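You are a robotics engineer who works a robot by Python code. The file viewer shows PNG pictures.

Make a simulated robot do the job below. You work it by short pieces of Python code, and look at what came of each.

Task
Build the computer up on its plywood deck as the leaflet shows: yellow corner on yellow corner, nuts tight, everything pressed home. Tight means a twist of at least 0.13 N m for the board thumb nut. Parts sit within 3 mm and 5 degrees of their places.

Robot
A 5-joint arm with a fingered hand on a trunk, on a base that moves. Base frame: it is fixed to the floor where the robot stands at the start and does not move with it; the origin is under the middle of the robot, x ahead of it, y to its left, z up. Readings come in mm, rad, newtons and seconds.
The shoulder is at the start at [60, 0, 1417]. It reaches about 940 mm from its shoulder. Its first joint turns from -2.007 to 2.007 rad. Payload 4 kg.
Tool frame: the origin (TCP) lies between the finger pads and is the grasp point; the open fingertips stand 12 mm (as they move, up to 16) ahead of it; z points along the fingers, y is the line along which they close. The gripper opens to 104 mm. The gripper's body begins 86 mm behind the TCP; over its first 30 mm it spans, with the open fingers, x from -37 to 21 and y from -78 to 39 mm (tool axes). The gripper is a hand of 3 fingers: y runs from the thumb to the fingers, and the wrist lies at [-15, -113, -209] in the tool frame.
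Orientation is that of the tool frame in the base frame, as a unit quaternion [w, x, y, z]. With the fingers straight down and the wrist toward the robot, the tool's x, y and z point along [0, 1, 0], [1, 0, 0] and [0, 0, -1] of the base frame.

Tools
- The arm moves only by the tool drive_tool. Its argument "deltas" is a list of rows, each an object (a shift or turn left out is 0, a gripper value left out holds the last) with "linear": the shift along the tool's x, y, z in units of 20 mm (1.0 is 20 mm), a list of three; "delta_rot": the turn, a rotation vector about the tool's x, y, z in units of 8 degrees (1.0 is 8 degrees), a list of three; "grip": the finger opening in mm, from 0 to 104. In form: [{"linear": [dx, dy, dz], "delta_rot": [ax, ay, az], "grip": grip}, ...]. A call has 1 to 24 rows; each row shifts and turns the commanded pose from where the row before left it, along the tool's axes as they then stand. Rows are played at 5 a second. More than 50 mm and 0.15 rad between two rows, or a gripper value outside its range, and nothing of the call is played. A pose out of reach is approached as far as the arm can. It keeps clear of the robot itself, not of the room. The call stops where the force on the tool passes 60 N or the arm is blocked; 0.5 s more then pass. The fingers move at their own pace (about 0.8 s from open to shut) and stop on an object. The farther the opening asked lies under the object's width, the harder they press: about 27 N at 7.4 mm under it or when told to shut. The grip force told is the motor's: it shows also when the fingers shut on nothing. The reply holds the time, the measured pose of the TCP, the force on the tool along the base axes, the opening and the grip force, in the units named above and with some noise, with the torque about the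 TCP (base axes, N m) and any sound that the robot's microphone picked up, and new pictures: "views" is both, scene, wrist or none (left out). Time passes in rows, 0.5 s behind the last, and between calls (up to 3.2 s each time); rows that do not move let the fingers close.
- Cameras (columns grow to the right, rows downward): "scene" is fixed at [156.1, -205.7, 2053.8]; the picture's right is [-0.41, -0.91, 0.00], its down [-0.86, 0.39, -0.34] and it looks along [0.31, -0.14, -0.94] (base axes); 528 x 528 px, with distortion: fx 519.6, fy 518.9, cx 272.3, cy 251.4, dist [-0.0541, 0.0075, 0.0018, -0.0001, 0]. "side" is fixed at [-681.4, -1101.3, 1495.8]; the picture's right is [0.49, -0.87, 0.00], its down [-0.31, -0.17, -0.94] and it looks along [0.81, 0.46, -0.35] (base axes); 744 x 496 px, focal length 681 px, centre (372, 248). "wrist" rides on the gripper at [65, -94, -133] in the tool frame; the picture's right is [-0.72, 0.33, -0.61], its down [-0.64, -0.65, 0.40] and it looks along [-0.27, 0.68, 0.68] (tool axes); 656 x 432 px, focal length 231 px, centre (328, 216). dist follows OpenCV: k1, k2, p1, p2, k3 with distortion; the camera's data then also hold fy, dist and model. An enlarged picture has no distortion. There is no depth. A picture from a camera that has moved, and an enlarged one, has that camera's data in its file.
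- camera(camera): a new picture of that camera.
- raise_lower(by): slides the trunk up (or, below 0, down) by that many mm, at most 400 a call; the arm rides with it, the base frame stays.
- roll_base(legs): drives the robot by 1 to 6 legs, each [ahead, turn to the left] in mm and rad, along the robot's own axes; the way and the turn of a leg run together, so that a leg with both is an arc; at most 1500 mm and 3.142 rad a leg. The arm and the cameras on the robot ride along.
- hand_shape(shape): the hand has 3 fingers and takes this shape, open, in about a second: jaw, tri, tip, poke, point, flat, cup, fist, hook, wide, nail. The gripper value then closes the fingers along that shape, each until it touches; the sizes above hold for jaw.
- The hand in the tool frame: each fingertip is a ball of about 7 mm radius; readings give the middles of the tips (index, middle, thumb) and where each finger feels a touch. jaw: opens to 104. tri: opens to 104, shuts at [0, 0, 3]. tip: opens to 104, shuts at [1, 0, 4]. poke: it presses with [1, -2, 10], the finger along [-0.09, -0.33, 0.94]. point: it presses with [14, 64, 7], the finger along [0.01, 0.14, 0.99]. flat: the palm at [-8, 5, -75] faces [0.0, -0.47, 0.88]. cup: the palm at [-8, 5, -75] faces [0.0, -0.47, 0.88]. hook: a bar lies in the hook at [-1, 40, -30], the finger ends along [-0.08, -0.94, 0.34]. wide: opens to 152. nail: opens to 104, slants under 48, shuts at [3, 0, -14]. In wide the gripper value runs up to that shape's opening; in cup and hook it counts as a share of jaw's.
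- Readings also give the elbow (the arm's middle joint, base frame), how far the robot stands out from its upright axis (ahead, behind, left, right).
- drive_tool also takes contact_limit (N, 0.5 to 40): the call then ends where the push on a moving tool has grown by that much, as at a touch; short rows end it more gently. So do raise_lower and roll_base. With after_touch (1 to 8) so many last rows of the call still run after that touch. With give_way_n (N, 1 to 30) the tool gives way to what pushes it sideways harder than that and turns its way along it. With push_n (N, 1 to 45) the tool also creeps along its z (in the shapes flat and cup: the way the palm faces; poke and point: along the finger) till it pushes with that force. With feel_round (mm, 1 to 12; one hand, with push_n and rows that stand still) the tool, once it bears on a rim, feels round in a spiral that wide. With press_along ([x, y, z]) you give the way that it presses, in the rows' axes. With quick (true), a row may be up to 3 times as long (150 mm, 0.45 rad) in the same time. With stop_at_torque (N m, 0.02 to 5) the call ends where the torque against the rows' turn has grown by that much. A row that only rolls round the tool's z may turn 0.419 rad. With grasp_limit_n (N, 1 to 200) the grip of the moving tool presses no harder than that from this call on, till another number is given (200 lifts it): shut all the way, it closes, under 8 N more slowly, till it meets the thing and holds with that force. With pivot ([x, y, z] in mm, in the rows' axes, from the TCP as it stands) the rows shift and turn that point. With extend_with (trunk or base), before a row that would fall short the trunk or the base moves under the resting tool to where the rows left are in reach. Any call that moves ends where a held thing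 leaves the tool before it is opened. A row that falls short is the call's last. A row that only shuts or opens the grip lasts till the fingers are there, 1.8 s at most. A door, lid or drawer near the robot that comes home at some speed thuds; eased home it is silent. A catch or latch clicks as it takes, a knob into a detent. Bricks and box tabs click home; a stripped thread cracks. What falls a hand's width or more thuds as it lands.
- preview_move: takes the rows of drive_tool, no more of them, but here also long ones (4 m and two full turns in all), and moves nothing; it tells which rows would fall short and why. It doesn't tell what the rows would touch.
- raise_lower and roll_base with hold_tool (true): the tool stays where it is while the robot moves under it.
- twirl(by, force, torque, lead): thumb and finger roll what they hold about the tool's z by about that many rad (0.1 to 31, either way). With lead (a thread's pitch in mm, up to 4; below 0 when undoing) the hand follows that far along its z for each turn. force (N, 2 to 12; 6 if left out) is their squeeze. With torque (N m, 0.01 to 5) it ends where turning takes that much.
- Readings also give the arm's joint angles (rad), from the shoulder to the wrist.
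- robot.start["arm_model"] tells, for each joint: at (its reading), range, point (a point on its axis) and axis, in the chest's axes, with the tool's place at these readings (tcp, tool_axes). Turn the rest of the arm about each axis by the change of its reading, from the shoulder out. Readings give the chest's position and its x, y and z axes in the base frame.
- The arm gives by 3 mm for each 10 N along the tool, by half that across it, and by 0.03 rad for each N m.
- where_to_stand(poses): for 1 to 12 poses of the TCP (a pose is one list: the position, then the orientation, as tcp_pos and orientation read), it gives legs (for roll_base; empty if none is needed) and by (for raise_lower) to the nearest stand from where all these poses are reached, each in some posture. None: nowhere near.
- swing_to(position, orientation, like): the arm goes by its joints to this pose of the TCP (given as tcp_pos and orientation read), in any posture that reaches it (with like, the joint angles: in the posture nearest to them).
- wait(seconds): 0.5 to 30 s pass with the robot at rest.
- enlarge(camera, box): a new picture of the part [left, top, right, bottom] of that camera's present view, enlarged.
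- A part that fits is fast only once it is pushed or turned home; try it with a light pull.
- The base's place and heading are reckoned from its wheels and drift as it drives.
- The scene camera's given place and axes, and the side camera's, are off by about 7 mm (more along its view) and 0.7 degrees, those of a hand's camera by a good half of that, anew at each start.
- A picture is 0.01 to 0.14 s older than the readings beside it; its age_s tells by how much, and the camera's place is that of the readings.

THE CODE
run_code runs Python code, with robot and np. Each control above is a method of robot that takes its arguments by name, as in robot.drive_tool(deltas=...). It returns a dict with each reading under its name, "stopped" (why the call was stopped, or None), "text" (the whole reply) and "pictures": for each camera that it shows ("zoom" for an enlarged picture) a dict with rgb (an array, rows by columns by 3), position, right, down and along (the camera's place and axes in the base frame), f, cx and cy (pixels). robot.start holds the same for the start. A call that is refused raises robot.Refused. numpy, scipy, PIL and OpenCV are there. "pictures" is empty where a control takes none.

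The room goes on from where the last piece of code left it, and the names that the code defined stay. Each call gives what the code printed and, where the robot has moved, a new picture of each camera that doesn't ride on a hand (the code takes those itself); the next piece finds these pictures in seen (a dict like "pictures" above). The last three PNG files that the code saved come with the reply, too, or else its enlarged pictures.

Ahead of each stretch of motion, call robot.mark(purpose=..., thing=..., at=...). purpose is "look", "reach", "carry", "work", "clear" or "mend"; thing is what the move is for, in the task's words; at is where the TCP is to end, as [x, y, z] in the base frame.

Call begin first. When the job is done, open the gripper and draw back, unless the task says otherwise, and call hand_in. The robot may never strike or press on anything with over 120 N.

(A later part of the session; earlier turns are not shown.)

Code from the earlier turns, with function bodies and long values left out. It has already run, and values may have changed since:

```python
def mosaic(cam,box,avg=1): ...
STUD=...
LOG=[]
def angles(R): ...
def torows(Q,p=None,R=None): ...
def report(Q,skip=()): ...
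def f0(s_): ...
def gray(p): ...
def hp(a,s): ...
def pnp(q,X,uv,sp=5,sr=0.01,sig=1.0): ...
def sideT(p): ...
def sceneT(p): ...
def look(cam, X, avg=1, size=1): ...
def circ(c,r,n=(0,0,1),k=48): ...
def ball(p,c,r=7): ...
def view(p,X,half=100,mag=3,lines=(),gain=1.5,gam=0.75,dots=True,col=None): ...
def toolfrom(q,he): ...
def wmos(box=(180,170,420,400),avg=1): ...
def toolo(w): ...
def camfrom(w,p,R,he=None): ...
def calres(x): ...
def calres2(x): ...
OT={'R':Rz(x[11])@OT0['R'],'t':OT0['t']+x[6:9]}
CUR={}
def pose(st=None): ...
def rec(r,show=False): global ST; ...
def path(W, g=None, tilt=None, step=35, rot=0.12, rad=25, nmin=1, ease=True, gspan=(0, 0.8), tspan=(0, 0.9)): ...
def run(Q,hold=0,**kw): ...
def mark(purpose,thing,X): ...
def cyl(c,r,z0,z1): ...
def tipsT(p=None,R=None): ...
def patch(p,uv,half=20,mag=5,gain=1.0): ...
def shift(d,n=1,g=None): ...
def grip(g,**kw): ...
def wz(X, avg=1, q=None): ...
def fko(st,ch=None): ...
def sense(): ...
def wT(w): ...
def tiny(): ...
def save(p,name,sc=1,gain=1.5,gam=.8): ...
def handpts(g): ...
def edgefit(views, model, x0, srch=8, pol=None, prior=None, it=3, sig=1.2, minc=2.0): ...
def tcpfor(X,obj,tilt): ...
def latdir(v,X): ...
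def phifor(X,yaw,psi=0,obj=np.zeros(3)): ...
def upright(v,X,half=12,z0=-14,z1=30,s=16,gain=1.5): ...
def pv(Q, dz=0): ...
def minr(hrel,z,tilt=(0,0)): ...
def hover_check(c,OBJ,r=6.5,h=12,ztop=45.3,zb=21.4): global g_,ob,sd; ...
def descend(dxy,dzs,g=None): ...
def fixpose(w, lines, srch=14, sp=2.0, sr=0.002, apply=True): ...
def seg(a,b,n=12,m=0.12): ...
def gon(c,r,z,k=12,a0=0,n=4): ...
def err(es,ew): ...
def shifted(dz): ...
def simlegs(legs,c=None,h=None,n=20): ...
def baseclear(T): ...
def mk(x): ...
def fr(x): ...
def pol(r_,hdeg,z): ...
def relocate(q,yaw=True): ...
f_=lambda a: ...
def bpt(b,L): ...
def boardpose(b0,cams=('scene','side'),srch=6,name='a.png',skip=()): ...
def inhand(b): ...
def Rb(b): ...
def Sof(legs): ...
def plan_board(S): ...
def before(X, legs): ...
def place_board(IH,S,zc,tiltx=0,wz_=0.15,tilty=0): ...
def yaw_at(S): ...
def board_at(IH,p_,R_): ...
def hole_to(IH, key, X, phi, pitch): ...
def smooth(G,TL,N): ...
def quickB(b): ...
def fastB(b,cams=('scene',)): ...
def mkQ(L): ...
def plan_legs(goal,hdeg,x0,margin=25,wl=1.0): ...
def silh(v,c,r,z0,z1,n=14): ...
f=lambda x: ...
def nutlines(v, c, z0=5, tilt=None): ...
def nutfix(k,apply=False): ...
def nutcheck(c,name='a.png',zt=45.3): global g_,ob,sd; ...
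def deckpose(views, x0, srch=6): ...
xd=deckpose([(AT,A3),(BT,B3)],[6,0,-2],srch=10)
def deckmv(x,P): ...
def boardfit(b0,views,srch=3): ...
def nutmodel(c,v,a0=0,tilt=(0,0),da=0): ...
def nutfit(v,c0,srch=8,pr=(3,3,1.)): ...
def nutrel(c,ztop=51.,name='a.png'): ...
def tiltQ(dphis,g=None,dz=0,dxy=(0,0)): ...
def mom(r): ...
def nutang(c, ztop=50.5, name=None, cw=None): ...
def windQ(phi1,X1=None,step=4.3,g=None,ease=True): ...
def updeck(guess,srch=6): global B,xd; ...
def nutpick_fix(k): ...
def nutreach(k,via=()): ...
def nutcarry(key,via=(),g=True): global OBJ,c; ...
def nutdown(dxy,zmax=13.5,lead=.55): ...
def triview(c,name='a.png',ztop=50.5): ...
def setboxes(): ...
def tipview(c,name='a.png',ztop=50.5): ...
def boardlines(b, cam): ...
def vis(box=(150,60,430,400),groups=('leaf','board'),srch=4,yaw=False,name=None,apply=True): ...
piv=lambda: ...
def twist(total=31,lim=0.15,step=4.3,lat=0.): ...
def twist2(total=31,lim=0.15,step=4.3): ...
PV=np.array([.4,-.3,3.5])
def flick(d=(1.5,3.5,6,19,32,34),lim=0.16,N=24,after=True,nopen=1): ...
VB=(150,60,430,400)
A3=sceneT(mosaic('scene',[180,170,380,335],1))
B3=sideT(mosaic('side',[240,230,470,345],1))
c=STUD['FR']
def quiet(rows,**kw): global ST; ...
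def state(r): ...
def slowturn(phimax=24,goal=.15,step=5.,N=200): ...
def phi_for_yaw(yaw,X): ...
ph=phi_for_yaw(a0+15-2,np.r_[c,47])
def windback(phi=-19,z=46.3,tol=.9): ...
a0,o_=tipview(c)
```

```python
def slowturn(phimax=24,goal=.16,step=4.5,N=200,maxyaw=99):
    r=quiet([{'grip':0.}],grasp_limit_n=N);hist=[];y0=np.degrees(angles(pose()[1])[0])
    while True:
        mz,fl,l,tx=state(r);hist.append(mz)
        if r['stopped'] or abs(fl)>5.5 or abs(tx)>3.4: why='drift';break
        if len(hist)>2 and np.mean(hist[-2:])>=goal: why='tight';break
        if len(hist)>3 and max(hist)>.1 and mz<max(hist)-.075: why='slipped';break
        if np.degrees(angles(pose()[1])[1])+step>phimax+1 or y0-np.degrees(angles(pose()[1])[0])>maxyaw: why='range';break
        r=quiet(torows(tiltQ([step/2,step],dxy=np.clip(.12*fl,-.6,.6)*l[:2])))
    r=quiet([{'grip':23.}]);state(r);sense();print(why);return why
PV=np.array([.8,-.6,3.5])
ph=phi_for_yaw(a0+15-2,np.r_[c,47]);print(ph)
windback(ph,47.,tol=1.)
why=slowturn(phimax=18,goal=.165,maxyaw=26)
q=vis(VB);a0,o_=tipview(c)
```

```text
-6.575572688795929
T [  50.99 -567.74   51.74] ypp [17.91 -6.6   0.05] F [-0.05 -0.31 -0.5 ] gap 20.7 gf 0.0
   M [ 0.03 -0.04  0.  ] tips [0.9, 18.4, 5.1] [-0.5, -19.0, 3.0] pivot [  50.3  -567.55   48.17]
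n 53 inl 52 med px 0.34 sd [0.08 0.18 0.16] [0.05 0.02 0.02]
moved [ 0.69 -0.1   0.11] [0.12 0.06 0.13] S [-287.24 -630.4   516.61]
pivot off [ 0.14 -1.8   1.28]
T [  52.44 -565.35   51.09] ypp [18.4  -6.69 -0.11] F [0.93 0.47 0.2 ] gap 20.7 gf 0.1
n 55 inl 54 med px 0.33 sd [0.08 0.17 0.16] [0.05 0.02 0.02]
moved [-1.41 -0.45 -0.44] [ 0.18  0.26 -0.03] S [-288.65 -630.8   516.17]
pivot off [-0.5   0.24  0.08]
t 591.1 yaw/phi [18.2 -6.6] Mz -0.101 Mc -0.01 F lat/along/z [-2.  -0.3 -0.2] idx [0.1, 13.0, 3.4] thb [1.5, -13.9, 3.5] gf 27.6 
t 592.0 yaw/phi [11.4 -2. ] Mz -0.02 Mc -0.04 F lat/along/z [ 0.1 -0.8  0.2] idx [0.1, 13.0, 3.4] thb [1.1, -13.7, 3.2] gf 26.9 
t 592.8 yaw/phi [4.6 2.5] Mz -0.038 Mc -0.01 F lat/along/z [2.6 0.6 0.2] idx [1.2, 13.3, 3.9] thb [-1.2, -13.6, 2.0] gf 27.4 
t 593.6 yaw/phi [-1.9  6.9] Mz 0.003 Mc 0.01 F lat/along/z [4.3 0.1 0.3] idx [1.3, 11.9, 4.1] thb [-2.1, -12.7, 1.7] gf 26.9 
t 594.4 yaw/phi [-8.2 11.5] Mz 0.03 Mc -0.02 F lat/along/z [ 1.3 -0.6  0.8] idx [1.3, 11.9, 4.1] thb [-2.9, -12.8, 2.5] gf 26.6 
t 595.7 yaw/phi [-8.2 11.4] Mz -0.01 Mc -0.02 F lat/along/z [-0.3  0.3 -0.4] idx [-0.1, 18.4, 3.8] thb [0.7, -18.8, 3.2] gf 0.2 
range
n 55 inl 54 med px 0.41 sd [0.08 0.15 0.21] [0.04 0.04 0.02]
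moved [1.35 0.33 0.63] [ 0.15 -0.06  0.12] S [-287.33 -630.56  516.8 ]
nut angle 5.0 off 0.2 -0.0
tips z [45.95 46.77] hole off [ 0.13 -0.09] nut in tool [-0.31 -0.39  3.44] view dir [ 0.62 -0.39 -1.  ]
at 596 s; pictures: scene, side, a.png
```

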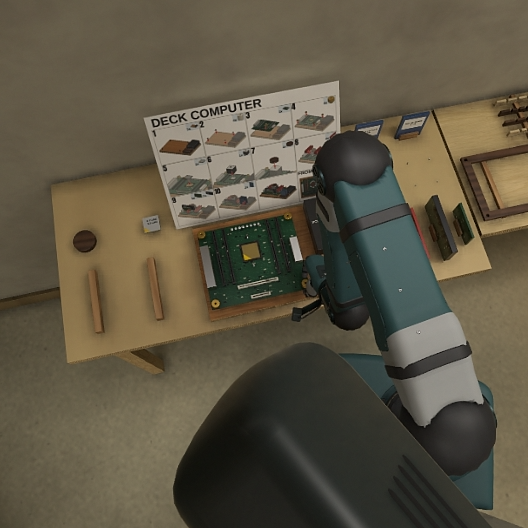

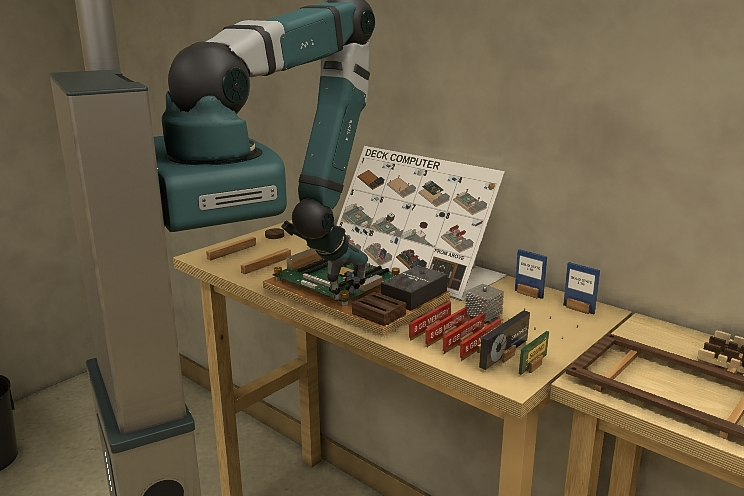

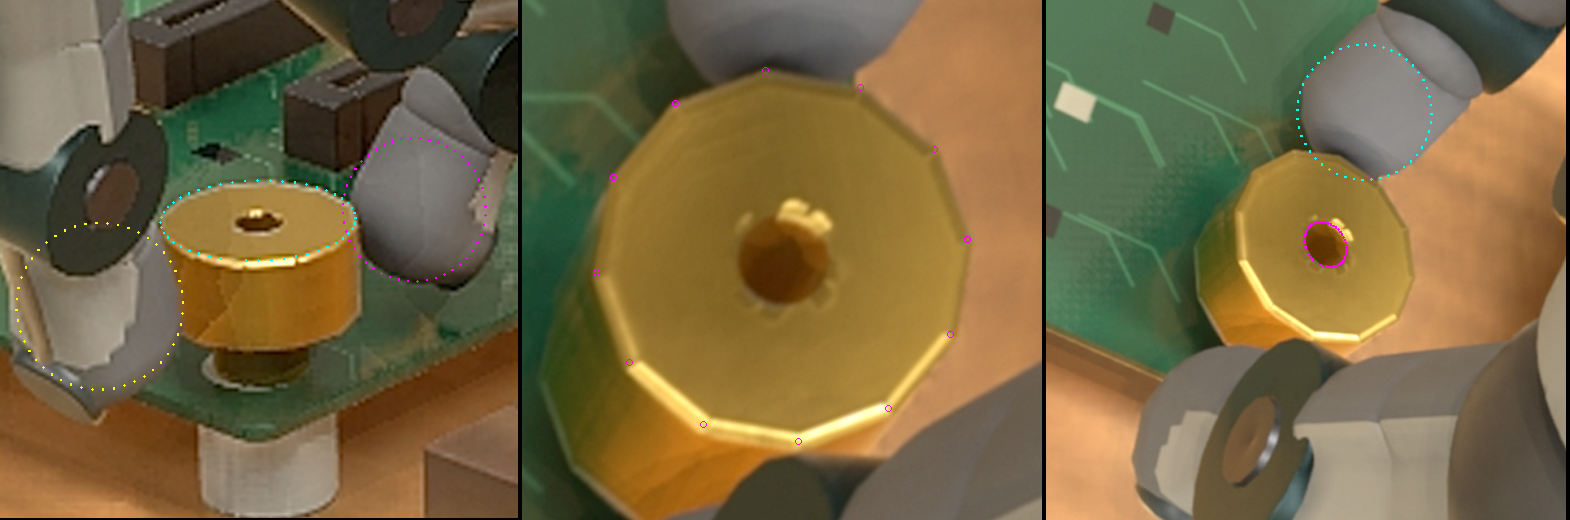

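```python
for l in LOG[-22:]:
    t=[x for x in l['text'].split('\n') if x.startswith('touch')]
    print(l['time_s'],l['finger_gap'],l['fingertips'][0],l['fingertips'][2],t,l['moment'])
free=[l['moment'][2] for l in LOG if l['grip_force']<1 and 'moment' in l];print(np.mean(free),np.std(free),np.round(free[-25:],2))
tiny()
```

```text
573.1 22.7 [-0.1, 19.3, 3.2] [0.2, -19.1, 2.9] [] [-0.03, -0.01, 0.0]
573.6 22.7 [-0.1, 19.3, 3.2] [0.2, -19.1, 2.9] [] [-0.02, -0.01, -0.04]
575.5 19.7 [1.1, 16.8, 2.0] [-7.5, -17.3, 2.5] [] [0.0, -0.01, 0.01]
578.0 26.0 [0.3, 17.5, 4.0] [-1.0, -19.9, 2.6] [] [-0.01, 0.01, 0.04]
579.1 17.9 [2.2, 11.0, 2.6] [0.3, -13.9, 2.3] ['touch: [[0.8, 8.7, 2.5], -, [1.1, -9.0, 1.4]]'] [-0.03, -0.05, 0.05]
580.5 14.9 [2.2, 11.0, 2.6] [-1.4, -14.7, 2.2] ['touch: [[2.0, 8.3, 3.6], -, [-0.6, -9.5, 2.0]]'] [0.02, -0.05, 0.06]
581.2 14.9 [2.2, 11.0, 2.6] [-1.4, -14.7, 2.2] ['touch: [[0.6, 8.9, 2.0], -, [-0.2, -9.0, 2.1]]'] [0.04, -0.02, 0.09]
581.9 14.8 [2.6, 12.7, 3.6] [-0.1, -14.0, 1.8] ['touch: [[1.2, 9.5, 2.9], -, [1.1, -9.0, 2.3]]'] [0.01, -0.04, 0.08]
582.6 14.8 [2.6, 12.7, 3.6] [-0.1, -14.0, 1.8] ['touch: [[1.1, 9.1, 3.1], -, [0.8, -9.2, 2.2]]'] [-0.04, 0.0, 0.1]
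583.3 14.8 [2.6, 12.7, 3.6] [1.2, -13.1, 1.1] ['touch: [[1.0, 8.8, 3.0], -, [2.3, -8.8, 1.6]]'] [0.0, -0.05, 0.09]
584.1 14.8 [2.6, 12.7, 3.6] [1.2, -13.1, 1.1] ['touch: [[1.0, 8.4, 2.6], -, [1.7, -8.6, 2.2]]'] [-0.04, -0.04, 0.14]
584.8 14.7 [2.6, 12.7, 3.6] [1.3, -13.1, 2.2] ['touch: [[1.5, 8.9, 3.0], -, [1.5, -8.8, 2.1]]'] [-0.02, -0.01, 0.14]
585.5 14.7 [2.6, 12.7, 3.6] [1.7, -13.9, 2.5] ['touch: [[1.3, 9.2, 3.7], -, [3.1, -9.0, 1.6]]'] [-0.02, -0.02, 0.13]
587.4 24.9 [1.1, 17.3, 4.3] [0.3, -18.5, 1.2] [] [-0.01, 0.02, 0.02]
589.5 20.7 [0.9, 18.4, 5.1] [-0.5, -19.0, 3.0] [] [0.02, -0.04, 0.0]
590.0 20.7 [0.9, 18.4, 5.1] [-0.5, -19.0, 3.0] [] [-0.03, 0.0, 0.02]
591.1 11.2 [0.1, 13.0, 3.4] [1.5, -13.9, 3.5] ['touch: [[1.4, 9.3, 3.5], -, [1.1, -8.5, 3.2]]'] [-0.01, -0.02, -0.1]
592.0 10.2 [0.1, 13.0, 3.4] [1.1, -13.7, 3.2] ['touch: [[0.9, 9.7, 3.9], -, [0.0, -8.2, 3.0]]'] [-0.04, -0.06, -0.02]
592.8 10.1 [1.2, 13.3, 3.9] [-1.2, -13.6, 2.0] ['touch: [[0.9, 9.0, 4.0], -, [-1.0, -9.3, 2.9]]'] [-0.01, -0.06, -0.04]
593.6 9.8 [1.3, 11.9, 4.1] [-2.1, -12.7, 1.7] ['touch: [[1.4, 9.4, 4.3], -, [-1.7, -9.4, 1.5]]'] [0.02, -0.01, 0.0]
594.4 9.4 [1.3, 11.9, 4.1] [-2.9, -12.8, 2.5] ['touch: [[0.8, 8.2, 4.3], -, [-3.1, -9.3, 2.1]]'] [-0.01, 0.01, 0.03]
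595.7 24.3 [-0.1, 18.4, 3.8] [0.7, -18.8, 3.2] [] [-0.02, 0.01, -0.01]
0.0008860759493670887 0.01877177206270038 [-0.01 -0.03  0.04 -0.02 -0.03 -0.01  0.01  0.01  0.    0.01 -0.01  0.01  0.    0.    0.04  0.01  0.01  0.   -0.04  0.01  0.04  0.02  0.    0.02
 -0.01]
at 596 s; pictures: t.png
```

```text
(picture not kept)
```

```python
import re,ast
def touches(r):
    t=[x for x in r['text'].split('\n') if x.startswith('touch')]
    if not t: return None
    T_=ast.literal_eval(re.sub(r'(?<=[\[ ])-(?=[,\]])','None',t[0][7:]))
    return T_
def slowturn(phimax=24,goal=.16,step=4.5,N=200,maxyaw=99,xt=1.8):
    r=quiet([{'grip':0.}],grasp_limit_n=N);hist=[];y0=np.degrees(angles(pose()[1])[0])
    while True:
        mz,fl,l,tx=state(r);hist.append(mz);T_=touches(r)
        if r['stopped'] or T_ is None or T_[0] is None or T_[2] is None: why='lost';break
        xm=(T_[0][0]+T_[2][0])/2;print('      touch',T_[0][0],T_[2][0])
        if abs(fl)>7.5 or not -3.8<r['fingertips'][2][0]<4.5: why='drift';break
        if len(hist)>2 and np.mean(hist[-2:])>=goal: why='tight';break
        if len(hist)>3 and max(hist)>.1 and mz<max(hist)-.085: why='slipped';break
        if np.degrees(angles(pose()[1])[1])+step>phimax+1 or y0-np.degrees(angles(pose()[1])[0])>maxyaw: why='range';break
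        r=quiet(torows(tiltQ([step/2,step],dxy=np.clip(.5*(xm-xt),-.7,.4)*l[:2])))
    r=quiet([{'grip':23.}]);state(r);sense();print(why);return why,hist
PV=np.array([.8,-.6,3.5])
windback(-6.6,46.8,tol=1.)
why=slowturn(phimax=28,goal=.16)
q=vis(VB);a0,o_=tipview(c)
```

```text
T [  51.63 -566.57   50.38] ypp [18.61 -6.84  0.5 ] F [ 0.19 -0.47 -0.1 ] gap 23.4 gf 0.0
   M [-0.02  0.03 -0.02] tips [-0.1, 18.4, 3.8] [0.7, -18.8, 3.2] pivot [  50.91 -566.41   46.82]
n 51 inl 50 med px 0.31 sd [0.08 0.18 0.16] [0.05 0.02 0.02]
moved [-0.46  0.36 -0.06] [ 0.31  0.09 -0.11] S [-287.75 -630.17  516.74]
pivot off [-0.39 -0.19 -0.04]
t 598.0 yaw/phi [18.4 -6.8] Mz -0.044 Mc -0.02 F lat/along/z [-5.9 -1.  -0.4] idx [0.7, 12.9, 2.0] thb [-0.9, -14.9, 1.3] gf 26.9 
      touch 1.3 0.8
t 598.9 yaw/phi [11.4 -2.3] Mz 0.005 Mc 0.05 F lat/along/z [-9.2  1.  -0.5] idx [1.4, 12.2, 2.8] thb [-3.1, -11.8, 2.6] gf 27.5 
      touch 1.7 -1.2
t 601.3 yaw/phi [11.5 -2.4] Mz -0.029 Mc 0.02 F lat/along/z [0.3 0.6 0.5] idx [0.4, 17.7, 4.1] thb [-0.8, -19.1, 3.3] gf 0.0 
drift
n 52 inl 51 med px 0.41 sd [0.08 0.17 0.18] [0.05 0.03 0.02]
moved [ 0.46 -0.28  0.21] [0.18 0.07 0.06] S [-286.88 -631.04  516.85]
nut angle 5.0 off 0.2 -0.0
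tips z [45.62 46.48] hole off [ 0.25 -0.16] nut in tool [ 3.19 -0.38  3.31] view dir [ 0.84 -0.41 -1.  ]
at 601 s; pictures: scene, side, a.png
```

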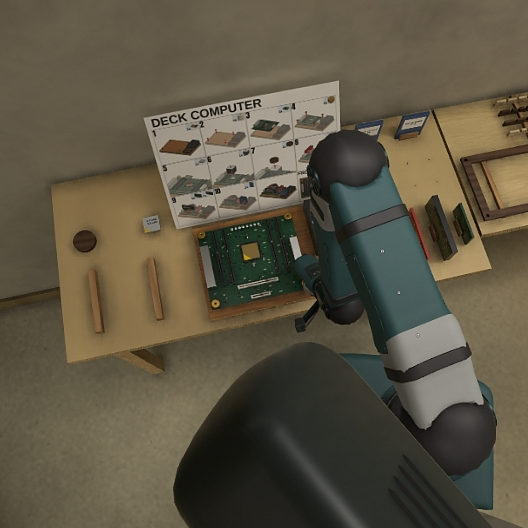

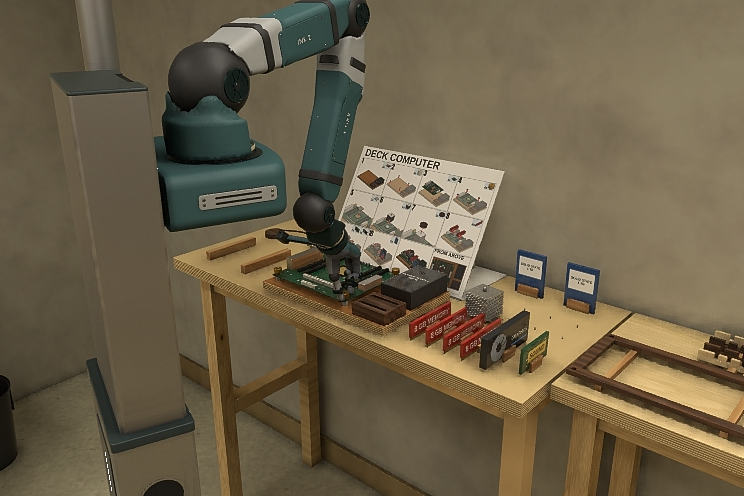

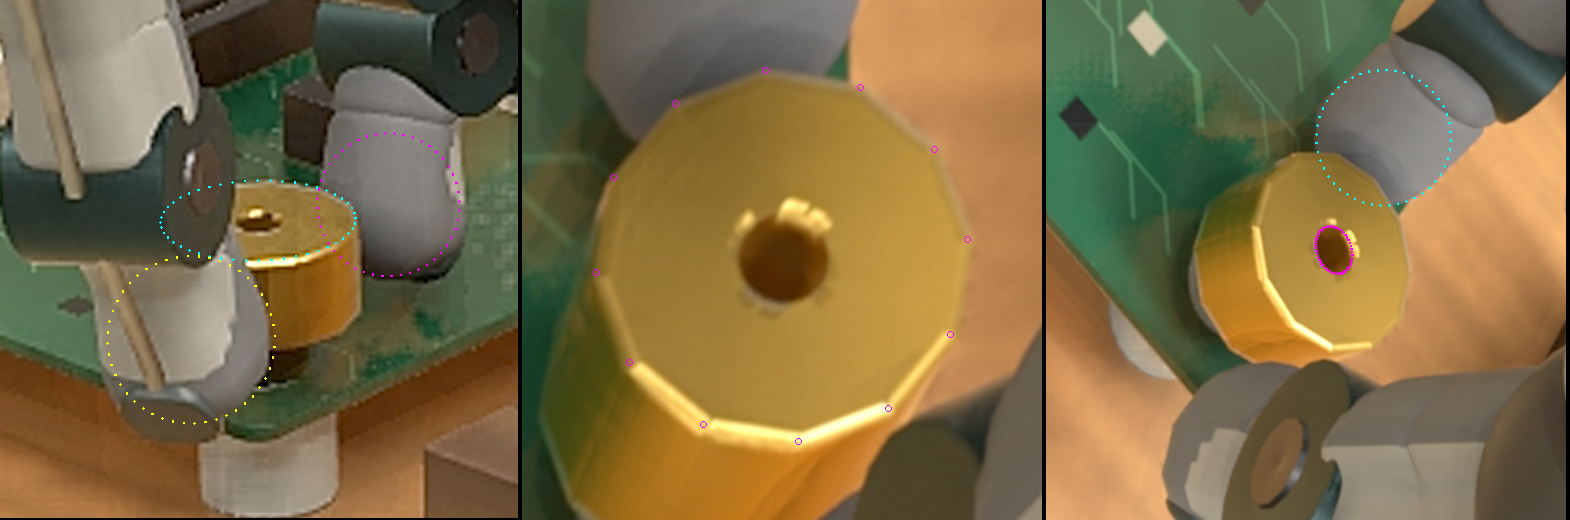

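```python
def slowturn(phimax=24,goal=.16,step=4.5,N=200,maxyaw=99,gain=-.15):
    r=quiet([{'grip':0.}],grasp_limit_n=N);hist=[];y0=np.degrees(angles(pose()[1])[0])
    while True:
        mz,fl,l,tx=state(r);hist.append(mz);T_=touches(r)
        if r['stopped'] or T_ is None or T_[0] is None or T_[2] is None: why='lost';break
        print('      touch',T_[0],T_[2])
        if abs(fl)>6.5 or not -3.8<r['fingertips'][2][0]<4.5: why='drift';break
        if len(hist)>2 and np.mean(hist[-2:])>=goal: why='tight';break
        if len(hist)>3 and max(hist)>.1 and mz<max(hist)-.085: why='slipped';break
        if np.degrees(angles(pose()[1])[1])+step>phimax+1 or y0-np.degrees(angles(pose()[1])[0])>maxyaw: why='range';break
        r=quiet(torows(tiltQ([step/2,step],dxy=np.clip(gain*fl,-.7,.7)*l[:2])))
    r=quiet([{'grip':23.}]);state(r);sense();print(why);return why,hist
PV=np.array([.3,-.4,3.5])
ph=phi_for_yaw(-10,np.r_[c,47]);print(ph)
windback(ph,46.8,tol=.8)
why=slowturn(phimax=34,goal=.16,step=4.2)
q=vis(VB);a0,o_=tipview(c)
```

```text
12.731630159983801
T [  51.6  -565.25   51.02] ypp [-9.79 12.76  0.13] F [-0.52 -0.5   0.  ] gap 22.0 gf 0.0
   M [0.02 0.02 0.  ] tips [0.4, 17.7, 4.1] [-0.8, -19.1, 3.3] pivot [  51.38 -564.13   47.67]
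n 57 inl 56 med px 0.39 sd [0.08 0.15 0.21] [0.04 0.04 0.02]
moved [-0.47 -0.25 -0.26] [0.18 0.02 0.05] S [-287.38 -631.18  516.59]
pivot off [0.07 1.48 0.61]
T [  49.93 -567.25   50.37] ypp [-10.25  12.86   0.28] F [-0.17 -0.74  0.4 ] gap 22.0 gf 0.2
n 57 inl 56 med px 0.35 sd [0.08 0.14 0.21] [0.04 0.04 0.02]
moved [1.08 0.46 0.2 ] [ 0.11 -0.1   0.2 ] S [-286.28 -630.82  516.78]
pivot off [-0.05  0.2   0.43]
t 605.3 yaw/phi [-10.3  12.9] Mz 0.073 Mc 0.01 F lat/along/z [0.4 2.4 0.2] idx [0.7, 11.2, 4.2] thb [-1.3, -13.8, 1.6] gf 27.0 
      touch [0.9, 9.1, 4.1] [0.8, -9.2, 1.5]
t 606.1 yaw/phi [-15.4  17.1] Mz 0.042 Mc 0.02 F lat/along/z [ 0.6  1.3 -0.8] idx [0.7, 11.2, 4.2] thb [-2.2, -13.6, 1.5] gf 26.9 
      touch [0.4, 8.7, 3.9] [-1.0, -9.2, 1.7]
t 606.8 yaw/phi [-20.4  21.3] Mz 0.096 Mc 0.04 F lat/along/z [2.  3.1 1.3] idx [0.7, 11.2, 4.2] thb [-3.1, -13.7, 2.0] gf 27.5 
      touch [0.3, 9.2, 4.1] [-1.4, -9.4, 2.3]
t 607.6 yaw/phi [-24.8  25.6] Mz 0.157 Mc 0.02 F lat/along/z [1.9 3.4 2.8] idx [0.7, 11.2, 4.2] thb [-3.1, -13.7, 2.0] gf 27.4 
      touch [-0.2, 9.2, 3.0] [-0.1, -9.4, 3.0]
t 608.3 yaw/phi [-28.5  29.5] Mz 0.159 Mc 0.01 F lat/along/z [3.2 3.8 1.1] idx [0.8, 12.9, 3.9] thb [-1.7, -13.1, 1.7] gf 27.4 
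      touch [0.3, 9.0, 3.5] [0.0, -9.4, 3.3]
t 609.1 yaw/phi [-32.1  34. ] Mz 0.159 Mc 0.04 F lat/along/z [2.5 3.4 1.2] idx [0.8, 12.9, 3.9] thb [-0.7, -12.9, 2.6] gf 26.8 
      touch [-0.5, 9.0, 3.3] [0.1, -8.9, 3.0]
t 611.5 yaw/phi [-32.2  33.8] Mz 0.019 Mc -0.04 F lat/along/z [-0.  -0.5  0.5] idx [0.6, 17.6, 4.4] thb [-0.2, -18.3, 2.7] gf 0.0 
range
n 81 inl 80 med px 0.34 sd [0.06 0.11 0.23] [0.02 0.04 0.01]
moved [-0.86 -0.12 -0.18] [ 0.1  -0.1   0.13] S [-287.16 -630.89  516.61]
nut angle 23.0 off 0.2 -0.2
tips z [46.34 47.39] hole off [ 0.19 -0.08] nut in tool [ 1.03 -0.64  4.79] view dir [ 0.61 -0.24 -1.  ]
at 612 s; pictures: scene, side, a.png
```

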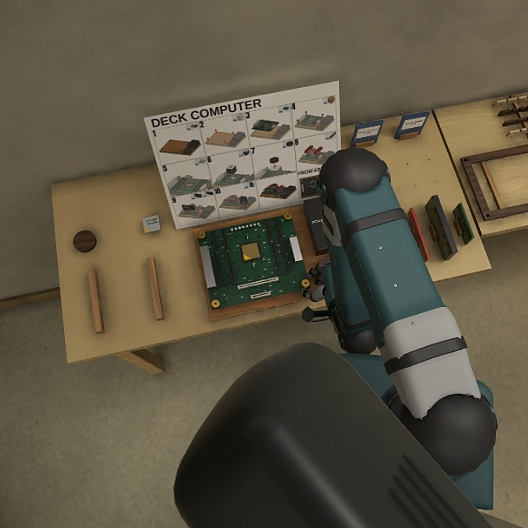

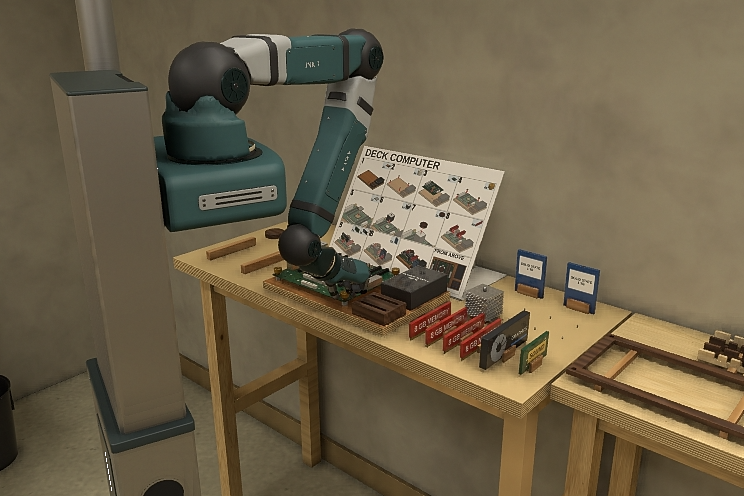

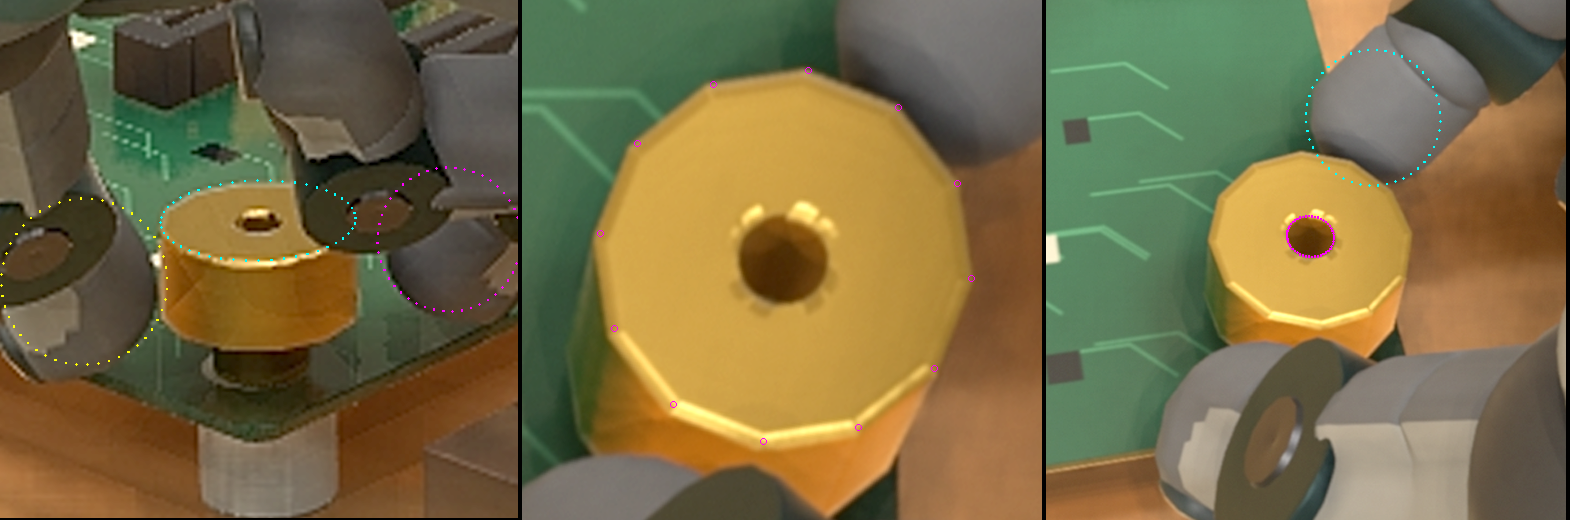

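```python
def gonut(key,yaw,z=46.8,via=()):
    global c
    c=STUD[key];X=np.r_[c,z];ph=phi_for_yaw(yaw,X);t_=(np.radians(ph),0);G=tcpfor(X,PV,t_);p0,R0=pose();print('phi',ph)
    mark('reach','board thumb nut',G)
    Q=path([p0+[0,0,36]]+list(via)+[G+[0,0,36],G+[0,0,12]],g=25,tilt=t_,step=36,rot=.135,rad=22,tspan=(.08,.8),gspan=(.2,.5));report(Q[1:]);print(pv(Q))
    run(Q,hold=1);q=vis(VB);print('pivot off',piv()-X)
    run(shift(X-piv(),2),hold=1);q=vis(VB);d_=X-piv();print('pivot off',-d_)
    if np.linalg.norm(d_)>.9: run(shift(d_,1),hold=1);q=vis(VB);print('pivot off',piv()-X)
    return tipview(c)
VB=(120,40,430,400)
a0,o_=gonut('BR',17.5)
```

```text
phi -8.194039873179685
rows 12 clear (8.9, 'board', 0, 11) | q (array([-0.47,  1.05,  1.89, -1.28, -0.24]), array([-0.42,  1.24,  2.38, -0.55,  0.76]), 468)
every row is in reach
T [ 220.45 -564.78   61.02] ypp [17.39 -8.11  0.31] F [-1.21  0.49  0.6 ] gap 23.6 gf 0.0
n 53 inl 53 med px 0.3 sd [0.13 0.11 0.24] [0.03 0.07 0.02]
moved [ 0.23 -0.25  0.79] [0.11 0.12 0.13] S [-287.01 -631.15  517.4 ]
pivot off [-0.49 -1.22 11.51]
T [ 221.19 -563.86   50.57] ypp [17.41 -8.05  0.24] F [-0.01  0.61  1.1 ] gap 23.6 gf 0.1
n 44 inl 44 med px 0.31 sd [0.13 0.11 0.26] [0.03 0.07 0.02]
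moved [ 0.    0.32 -0.37] [0.16 0.02 0.14] S [-287.01 -630.82  517.03]
pivot off [ 0.02  0.28 -0.1 ]
nut angle 18.0 off -0.0 -0.2
tips z [46.46 47.87] hole off [ 0.29 -0.4 ] nut in tool [-0.37 -0.35  4.  ] view dir [ 0.97 -0.47 -1.  ]
at 615 s; pictures: scene, side, a.png
```

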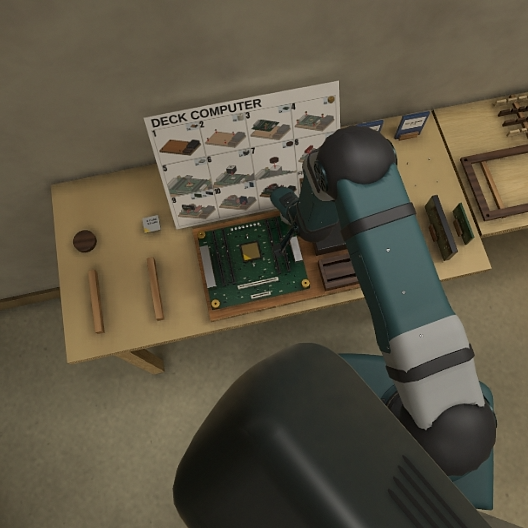

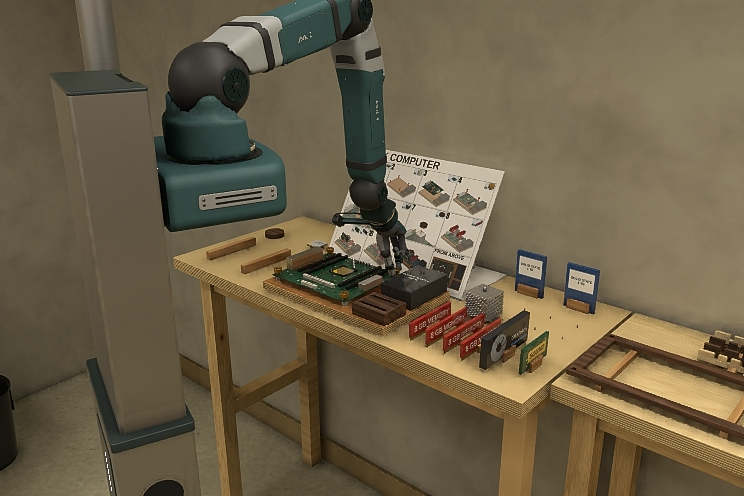

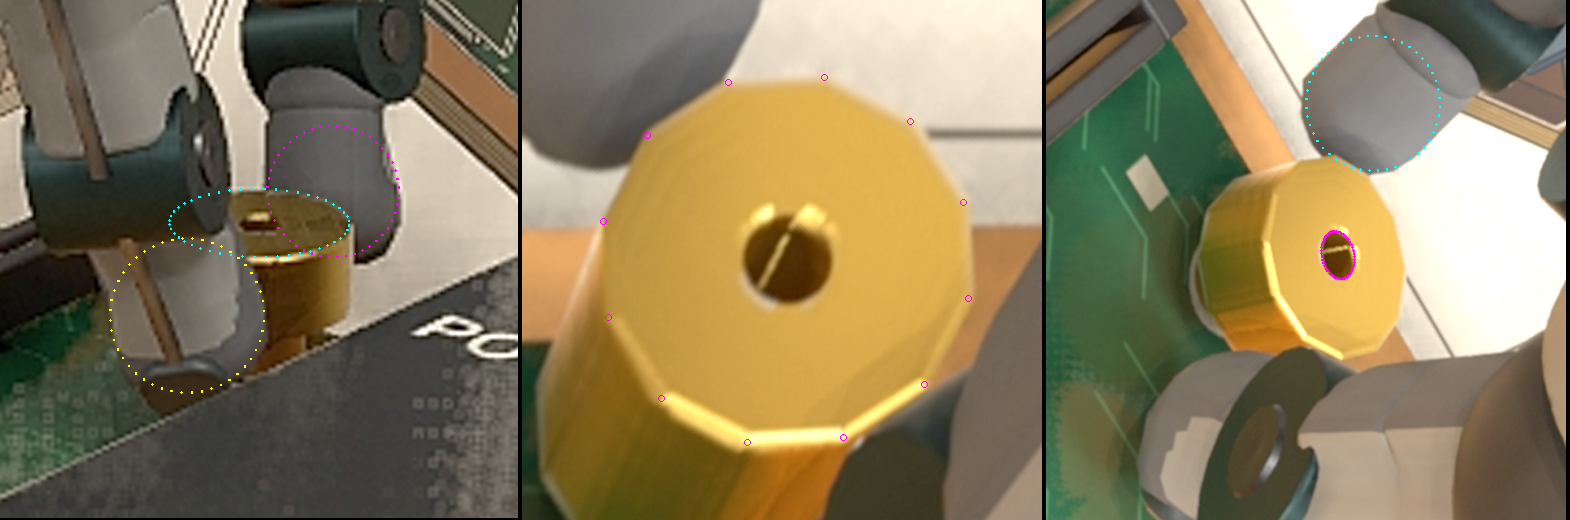

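```python
mark('work','board thumb nut',pose()[0])
why=slowturn(phimax=15,goal=.155,step=4.6)
q=vis(VB);a0,o_=tipview(c)
```

```text
t 616.7 yaw/phi [17.4 -8.1] Mz 0.019 Mc -0.0 F lat/along/z [-1.   1.  -0.1] idx [1.2, 11.8, 3.7] thb [-1.0, -13.5, 1.8] gf 27.0 
      touch [0.6, 8.3, 4.0] [-0.1, -9.1, 2.6]
t 617.5 yaw/phi [11.  -3.6] Mz -0.0 Mc 0.0 F lat/along/z [-0.9  1.2 -0.2] idx [1.2, 11.8, 3.7] thb [-1.0, -13.5, 1.8] gf 27.2 
      touch [0.3, 9.4, 4.1] [-0.4, -9.9, 1.9]
t 619.0 yaw/phi [4.7 0.8] Mz 0.05 Mc -0.01 F lat/along/z [-1.8  2.5 -2. ] idx [1.2, 11.8, 3.7] thb [-1.0, -13.5, 1.8] gf 26.9 
      touch [0.0, 9.6, 3.5] [-0.2, -9.5, 2.8]
t 619.6 yaw/phi [-1.9  5.5] Mz 0.071 Mc -0.05 F lat/along/z [-1.3  2.2 -3. ] idx [1.2, 11.8, 3.7] thb [-2.0, -14.9, 1.7] gf 27.3 
      touch [-0.1, 8.4, 4.4] [-1.7, -8.6, 2.1]
t 620.3 yaw/phi [-8.2 10.1] Mz 0.043 Mc -0.01 F lat/along/z [-0.9  3.4 -2.6] idx [1.2, 11.8, 3.7] thb [-2.0, -14.9, 1.7] gf 26.7 
      touch [-0.6, 8.8, 3.5] [-0.8, -9.2, 1.2]
t 621.0 yaw/phi [-14.1  14.6] Mz 0.081 Mc -0.04 F lat/along/z [-2.4  1.5 -1.4] idx [0.1, 12.0, 3.8] thb [-1.4, -13.7, 2.7] gf 26.9 
      touch [-0.6, 8.3, 3.6] [0.1, -9.7, 3.0]
t 623.2 yaw/phi [-14.1  14.6] Mz 0.031 Mc 0.01 F lat/along/z [-1.   1.   0.8] idx [0.0, 19.1, 3.5] thb [0.0, -18.5, 3.8] gf 0.1 
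range
n 57 inl 56 med px 0.32 sd [0.22 0.13 0.29] [0.03 0.1  0.03]
moved [ 0.04 -0.17 -0.2 ] [ 0.11 -0.06  0.11] S [-286.89 -630.98  516.43]
nut angle 19.0 off 0.2 -0.2
tips z [46.52 46.22] hole off [ 0.09 -0.34] nut in tool [-1.4  -0.04  3.36] view dir [ 0.58 -0.4  -1.  ]
at 623 s; pictures: scene, side, a.png
```

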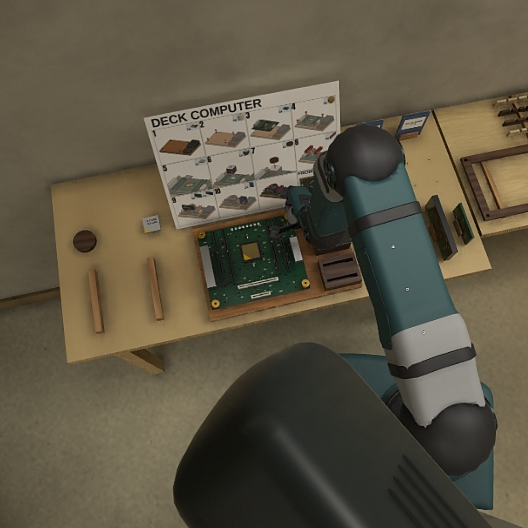

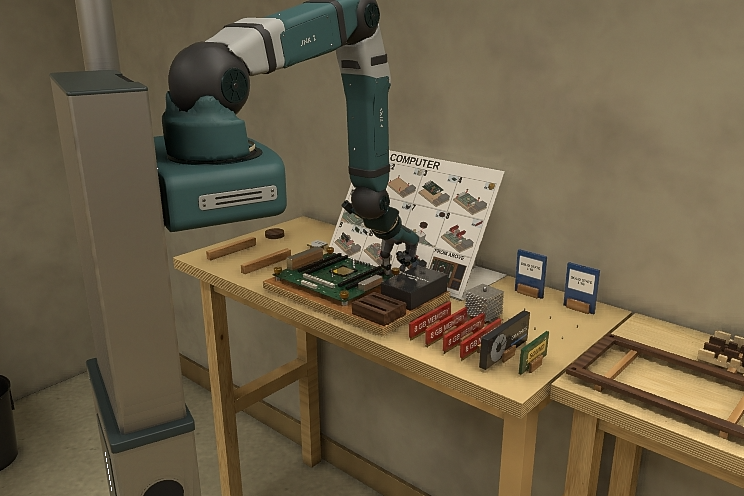

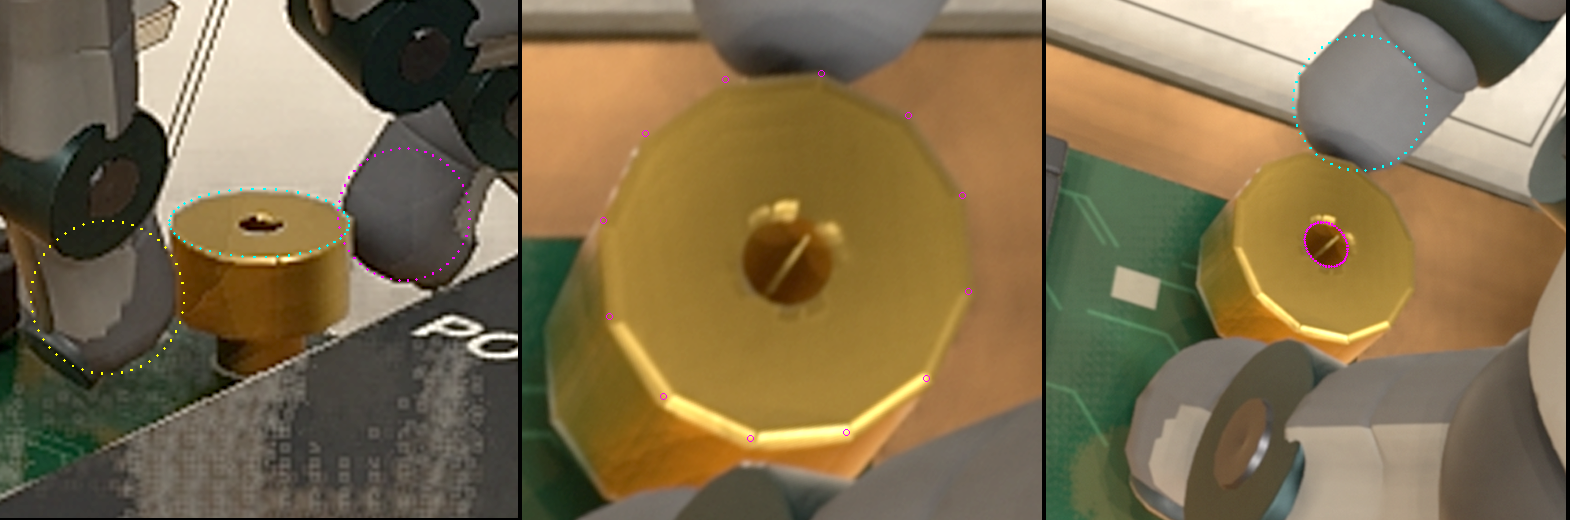

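```python
def slowturn(phimax=24,goal=.16,step=4.5,N=200,first=0):
    r=quiet([{'grip':0.}],grasp_limit_n=N);hist=[]
    while True:
        mz,fl,l,tx=state(r);hist.append(mz);T_=touches(r)
        if r['stopped'] or T_ is None or T_[0] is None or T_[2] is None: why='lost';break
        xm=(T_[0][0]+T_[2][0])/2;ph=np.degrees(angles(pose()[1])[1])
        if abs(fl)>6.5 or not -4.<r['fingertips'][2][0]<4.5: why='drift';break
        if len(hist)>2 and np.mean(hist[-2:])>=goal: why='tight';break
        if len(hist)>3 and max(hist)>.1 and mz<max(hist)-.085: why='slipped';break
        if ph>phimax-1.5: why='range';break
        n=4 if len(hist)<=first else 2;d=min(step*n/2,phimax-ph)
        r=quiet(torows(tiltQ(d*np.arange(1,n+1)/n,dxy=np.clip(.25*(xm-.3),-.4,.4)*l[:2])))
    r=quiet([{'grip':22.}]);state(r);sense();print(why);return why,hist
windback(phi_for_yaw(-41+75,np.r_[c,47]),46.9,tol=.9)
why=slowturn(phimax=16,goal=.155,step=4.6,first=2)
q=vis(VB);a0,o_=tipview(c)
```

```text
T [ 220.04 -564.32   50.52] ypp [ 33.52 -20.99  -0.21] F [-0.12  0.08  0.5 ] gap 26.4 gf 0.1
   M [ 0.03 -0.04  0.02] tips [0.0, 19.1, 3.5] [0.0, -18.5, 3.8] pivot [ 220.26 -565.34   47.14]
n 45 inl 45 med px 0.32 sd [0.07 0.12 0.24] [0.02 0.06 0.02]
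moved [-0.25  0.75 -0.05] [0.1  0.18 0.2 ] S [-287.12 -630.23  516.39]
pivot off [-0.83 -0.47  0.2 ]
T [ 221.14 -562.33   50.35] ypp [ 33.64 -20.99  -0.21] F [-0.71  0.58  0.4 ] gap 26.4 gf 0.0
n 46 inl 46 med px 0.32 sd [0.07 0.12 0.24] [0.02 0.06 0.02]
moved [ 0.19 -0.31 -0.13] [0.12 0.19 0.14] S [-286.84 -630.48  516.26]
pivot off [ 0.71  0.45 -0.05]
t 628.1 yaw/phi [ 33.6 -21. ] Mz 0.038 Mc 0.0 F lat/along/z [-1.1  1.1 -0.2] idx [0.5, 12.1, 3.1] thb [-0.5, -14.2, 1.8] gf 26.8 
t 629.4 yaw/phi [ 22.5 -11.8] Mz 0.07 Mc 0.01 F lat/along/z [-0.2 -0.6 -0.1] idx [1.4, 11.0, 3.1] thb [-3.0, -13.8, 1.5] gf 27.1 
t 630.6 yaw/phi [ 9.9 -2.8] Mz 0.13 Mc 0.0 F lat/along/z [-1.2  2.  -0.4] idx [0.7, 11.9, 3.2] thb [-1.4, -13.7, 1.9] gf 26.9 
t 631.3 yaw/phi [2.8 2. ] Mz 0.111 Mc -0.01 F lat/along/z [-0.6  2.8 -2.3] idx [0.7, 11.9, 3.2] thb [-1.4, -13.7, 1.9] gf 26.7 
t 632.1 yaw/phi [-3.5  6.6] Mz 0.14 Mc -0.02 F lat/along/z [-2.   1.8 -1.7] idx [1.5, 12.5, 2.9] thb [-1.4, -13.7, 1.9] gf 26.9 
t 632.8 yaw/phi [-9.8 11.2] Mz 0.12 Mc -0.01 F lat/along/z [-3.6  1.  -0.3] idx [1.5, 12.5, 2.9] thb [0.1, -14.0, 1.8] gf 26.7 
t 634.0 yaw/phi [-15.6  16.1] Mz -0.043 Mc 0.04 F lat/along/z [7.6 3.6 5. ] idx [-0.5, 13.0, 4.1] thb [6.7, -0.6, 0.9] gf 13.3 stopped in row 2: the held thing left the tool; the commanded pose is now the measured one
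t 636.0 yaw/phi [-15.6  16.1] Mz 0.01 Mc 0.02 F lat/along/z [ 0.6 -0.1 -0.9] idx [-0.5, 18.2, 4.2] thb [-7.8, -32.0, 3.2] gf 0.0 
lost
n 56 inl 56 med px 0.33 sd [0.23 0.27 0.29] [0.04 0.1  0.06]
moved [-1.27 -0.51 -0.1 ] [ 0.16 -0.02  0.1 ] S [-287.82 -630.3   516.26]
nut angle 14.0 off -0.8 -2.0
tips z [49.81 48.18] hole off [-0.13 -2.03] nut in tool [-5.53 -4.69  6.14] view dir [ 0.54 -0.38 -1.  ]
at 636 s; pictures: scene, side, a.png
```

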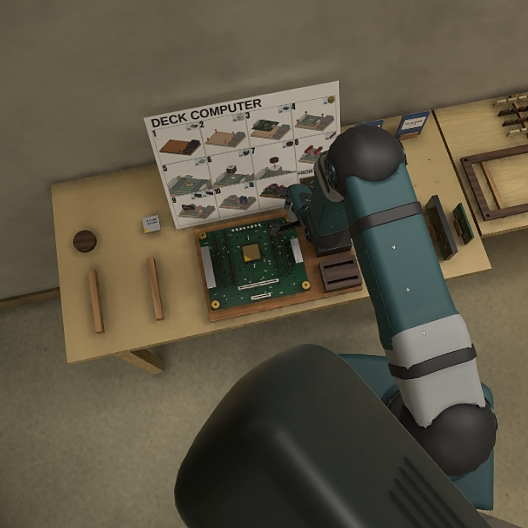

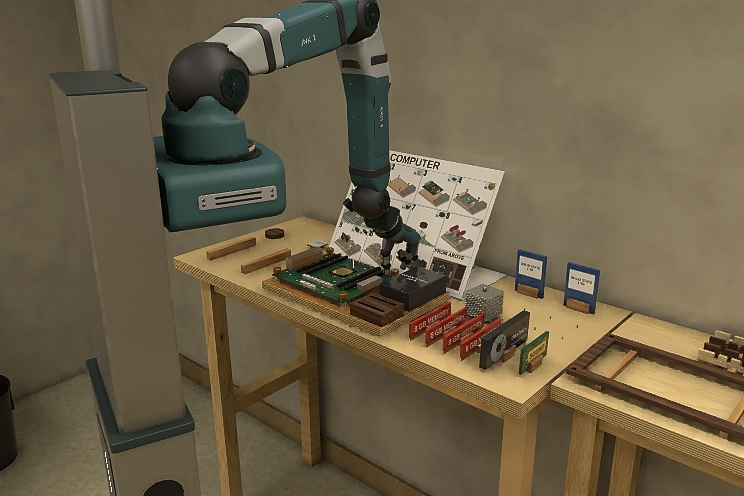

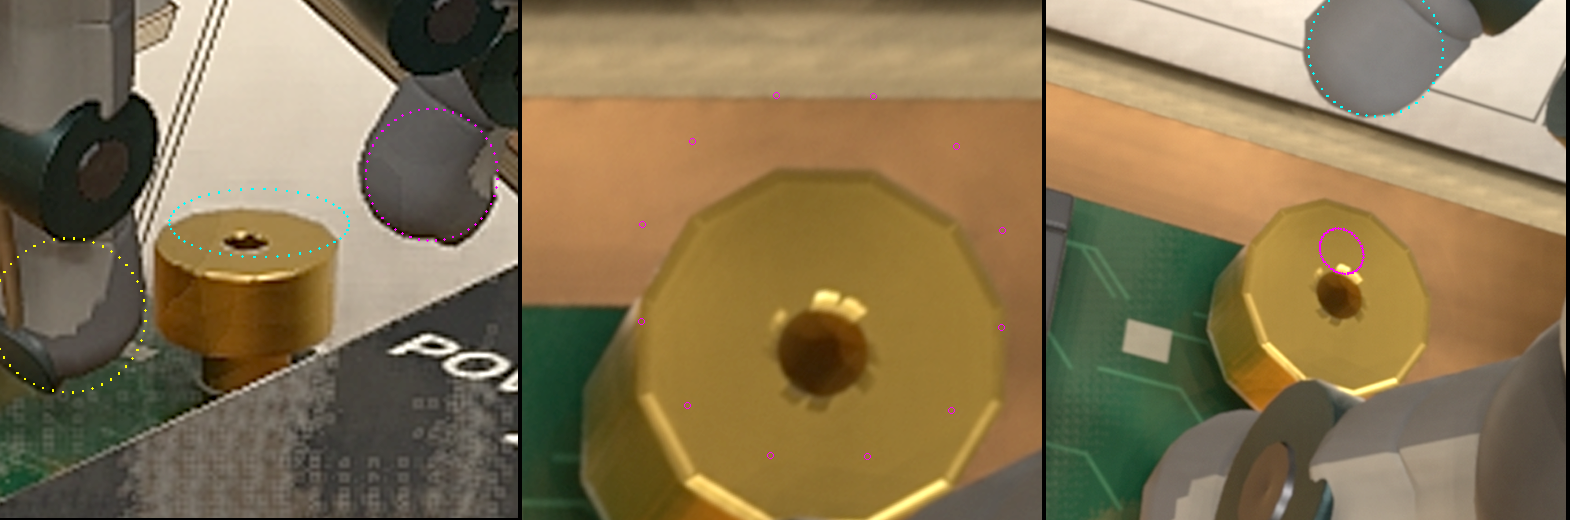

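```python
def newdeck(guess=None,srch=7):
    global A3,B3
    A3=sceneT(mosaic('scene',[180,170,380,335],1));B3=sideT(mosaic('side',[240,230,470,345],1));gray(A3);gray(B3);updeck(xd if guess is None else guess,srch);setboxes()
newdeck(xd+[-2,-1,0]);c=STUD['BR'];q=vis(VB);a0,o_=tipview(c)
```

```text
deck [-3.65 -6.88 -0.33] -0.18670460274305942 ['psu', 'bay', 'bay', 'bay2', 'bay2', 'bay3', 'bay3', 'bay4', 'bay4', 'deckFL', 'deckFL', 'deckFR', 'psuFL'] 0.1
board [ 131.71 -461.63   35.6     0.      0.     -0.48] 39 0.11
board off studs [0.08 0.05] -0.2896804672456099 {'FL': array([  46.97, -357.4 ]), 'BL': array([ 216.97, -357.96]), 'FR': array([  46.29, -565.4 ]), 'BR': array([ 216.29, -565.96])}
n 60 inl 60 med px 0.3 sd [0.21 0.13 0.25] [0.03 0.09 0.03]
moved [-0.09  0.05  0.09] [0.13 0.01 0.07] S [-287.91 -630.25  516.34]
nut angle 13.0 off -0.0 -0.0
tips z [49.9  48.27] hole off [-0. -0.] nut in tool [-6.53 -8.9   5.89] view dir [ 0.51 -0.4  -1.  ]
at 636 s; pictures: a.png
```

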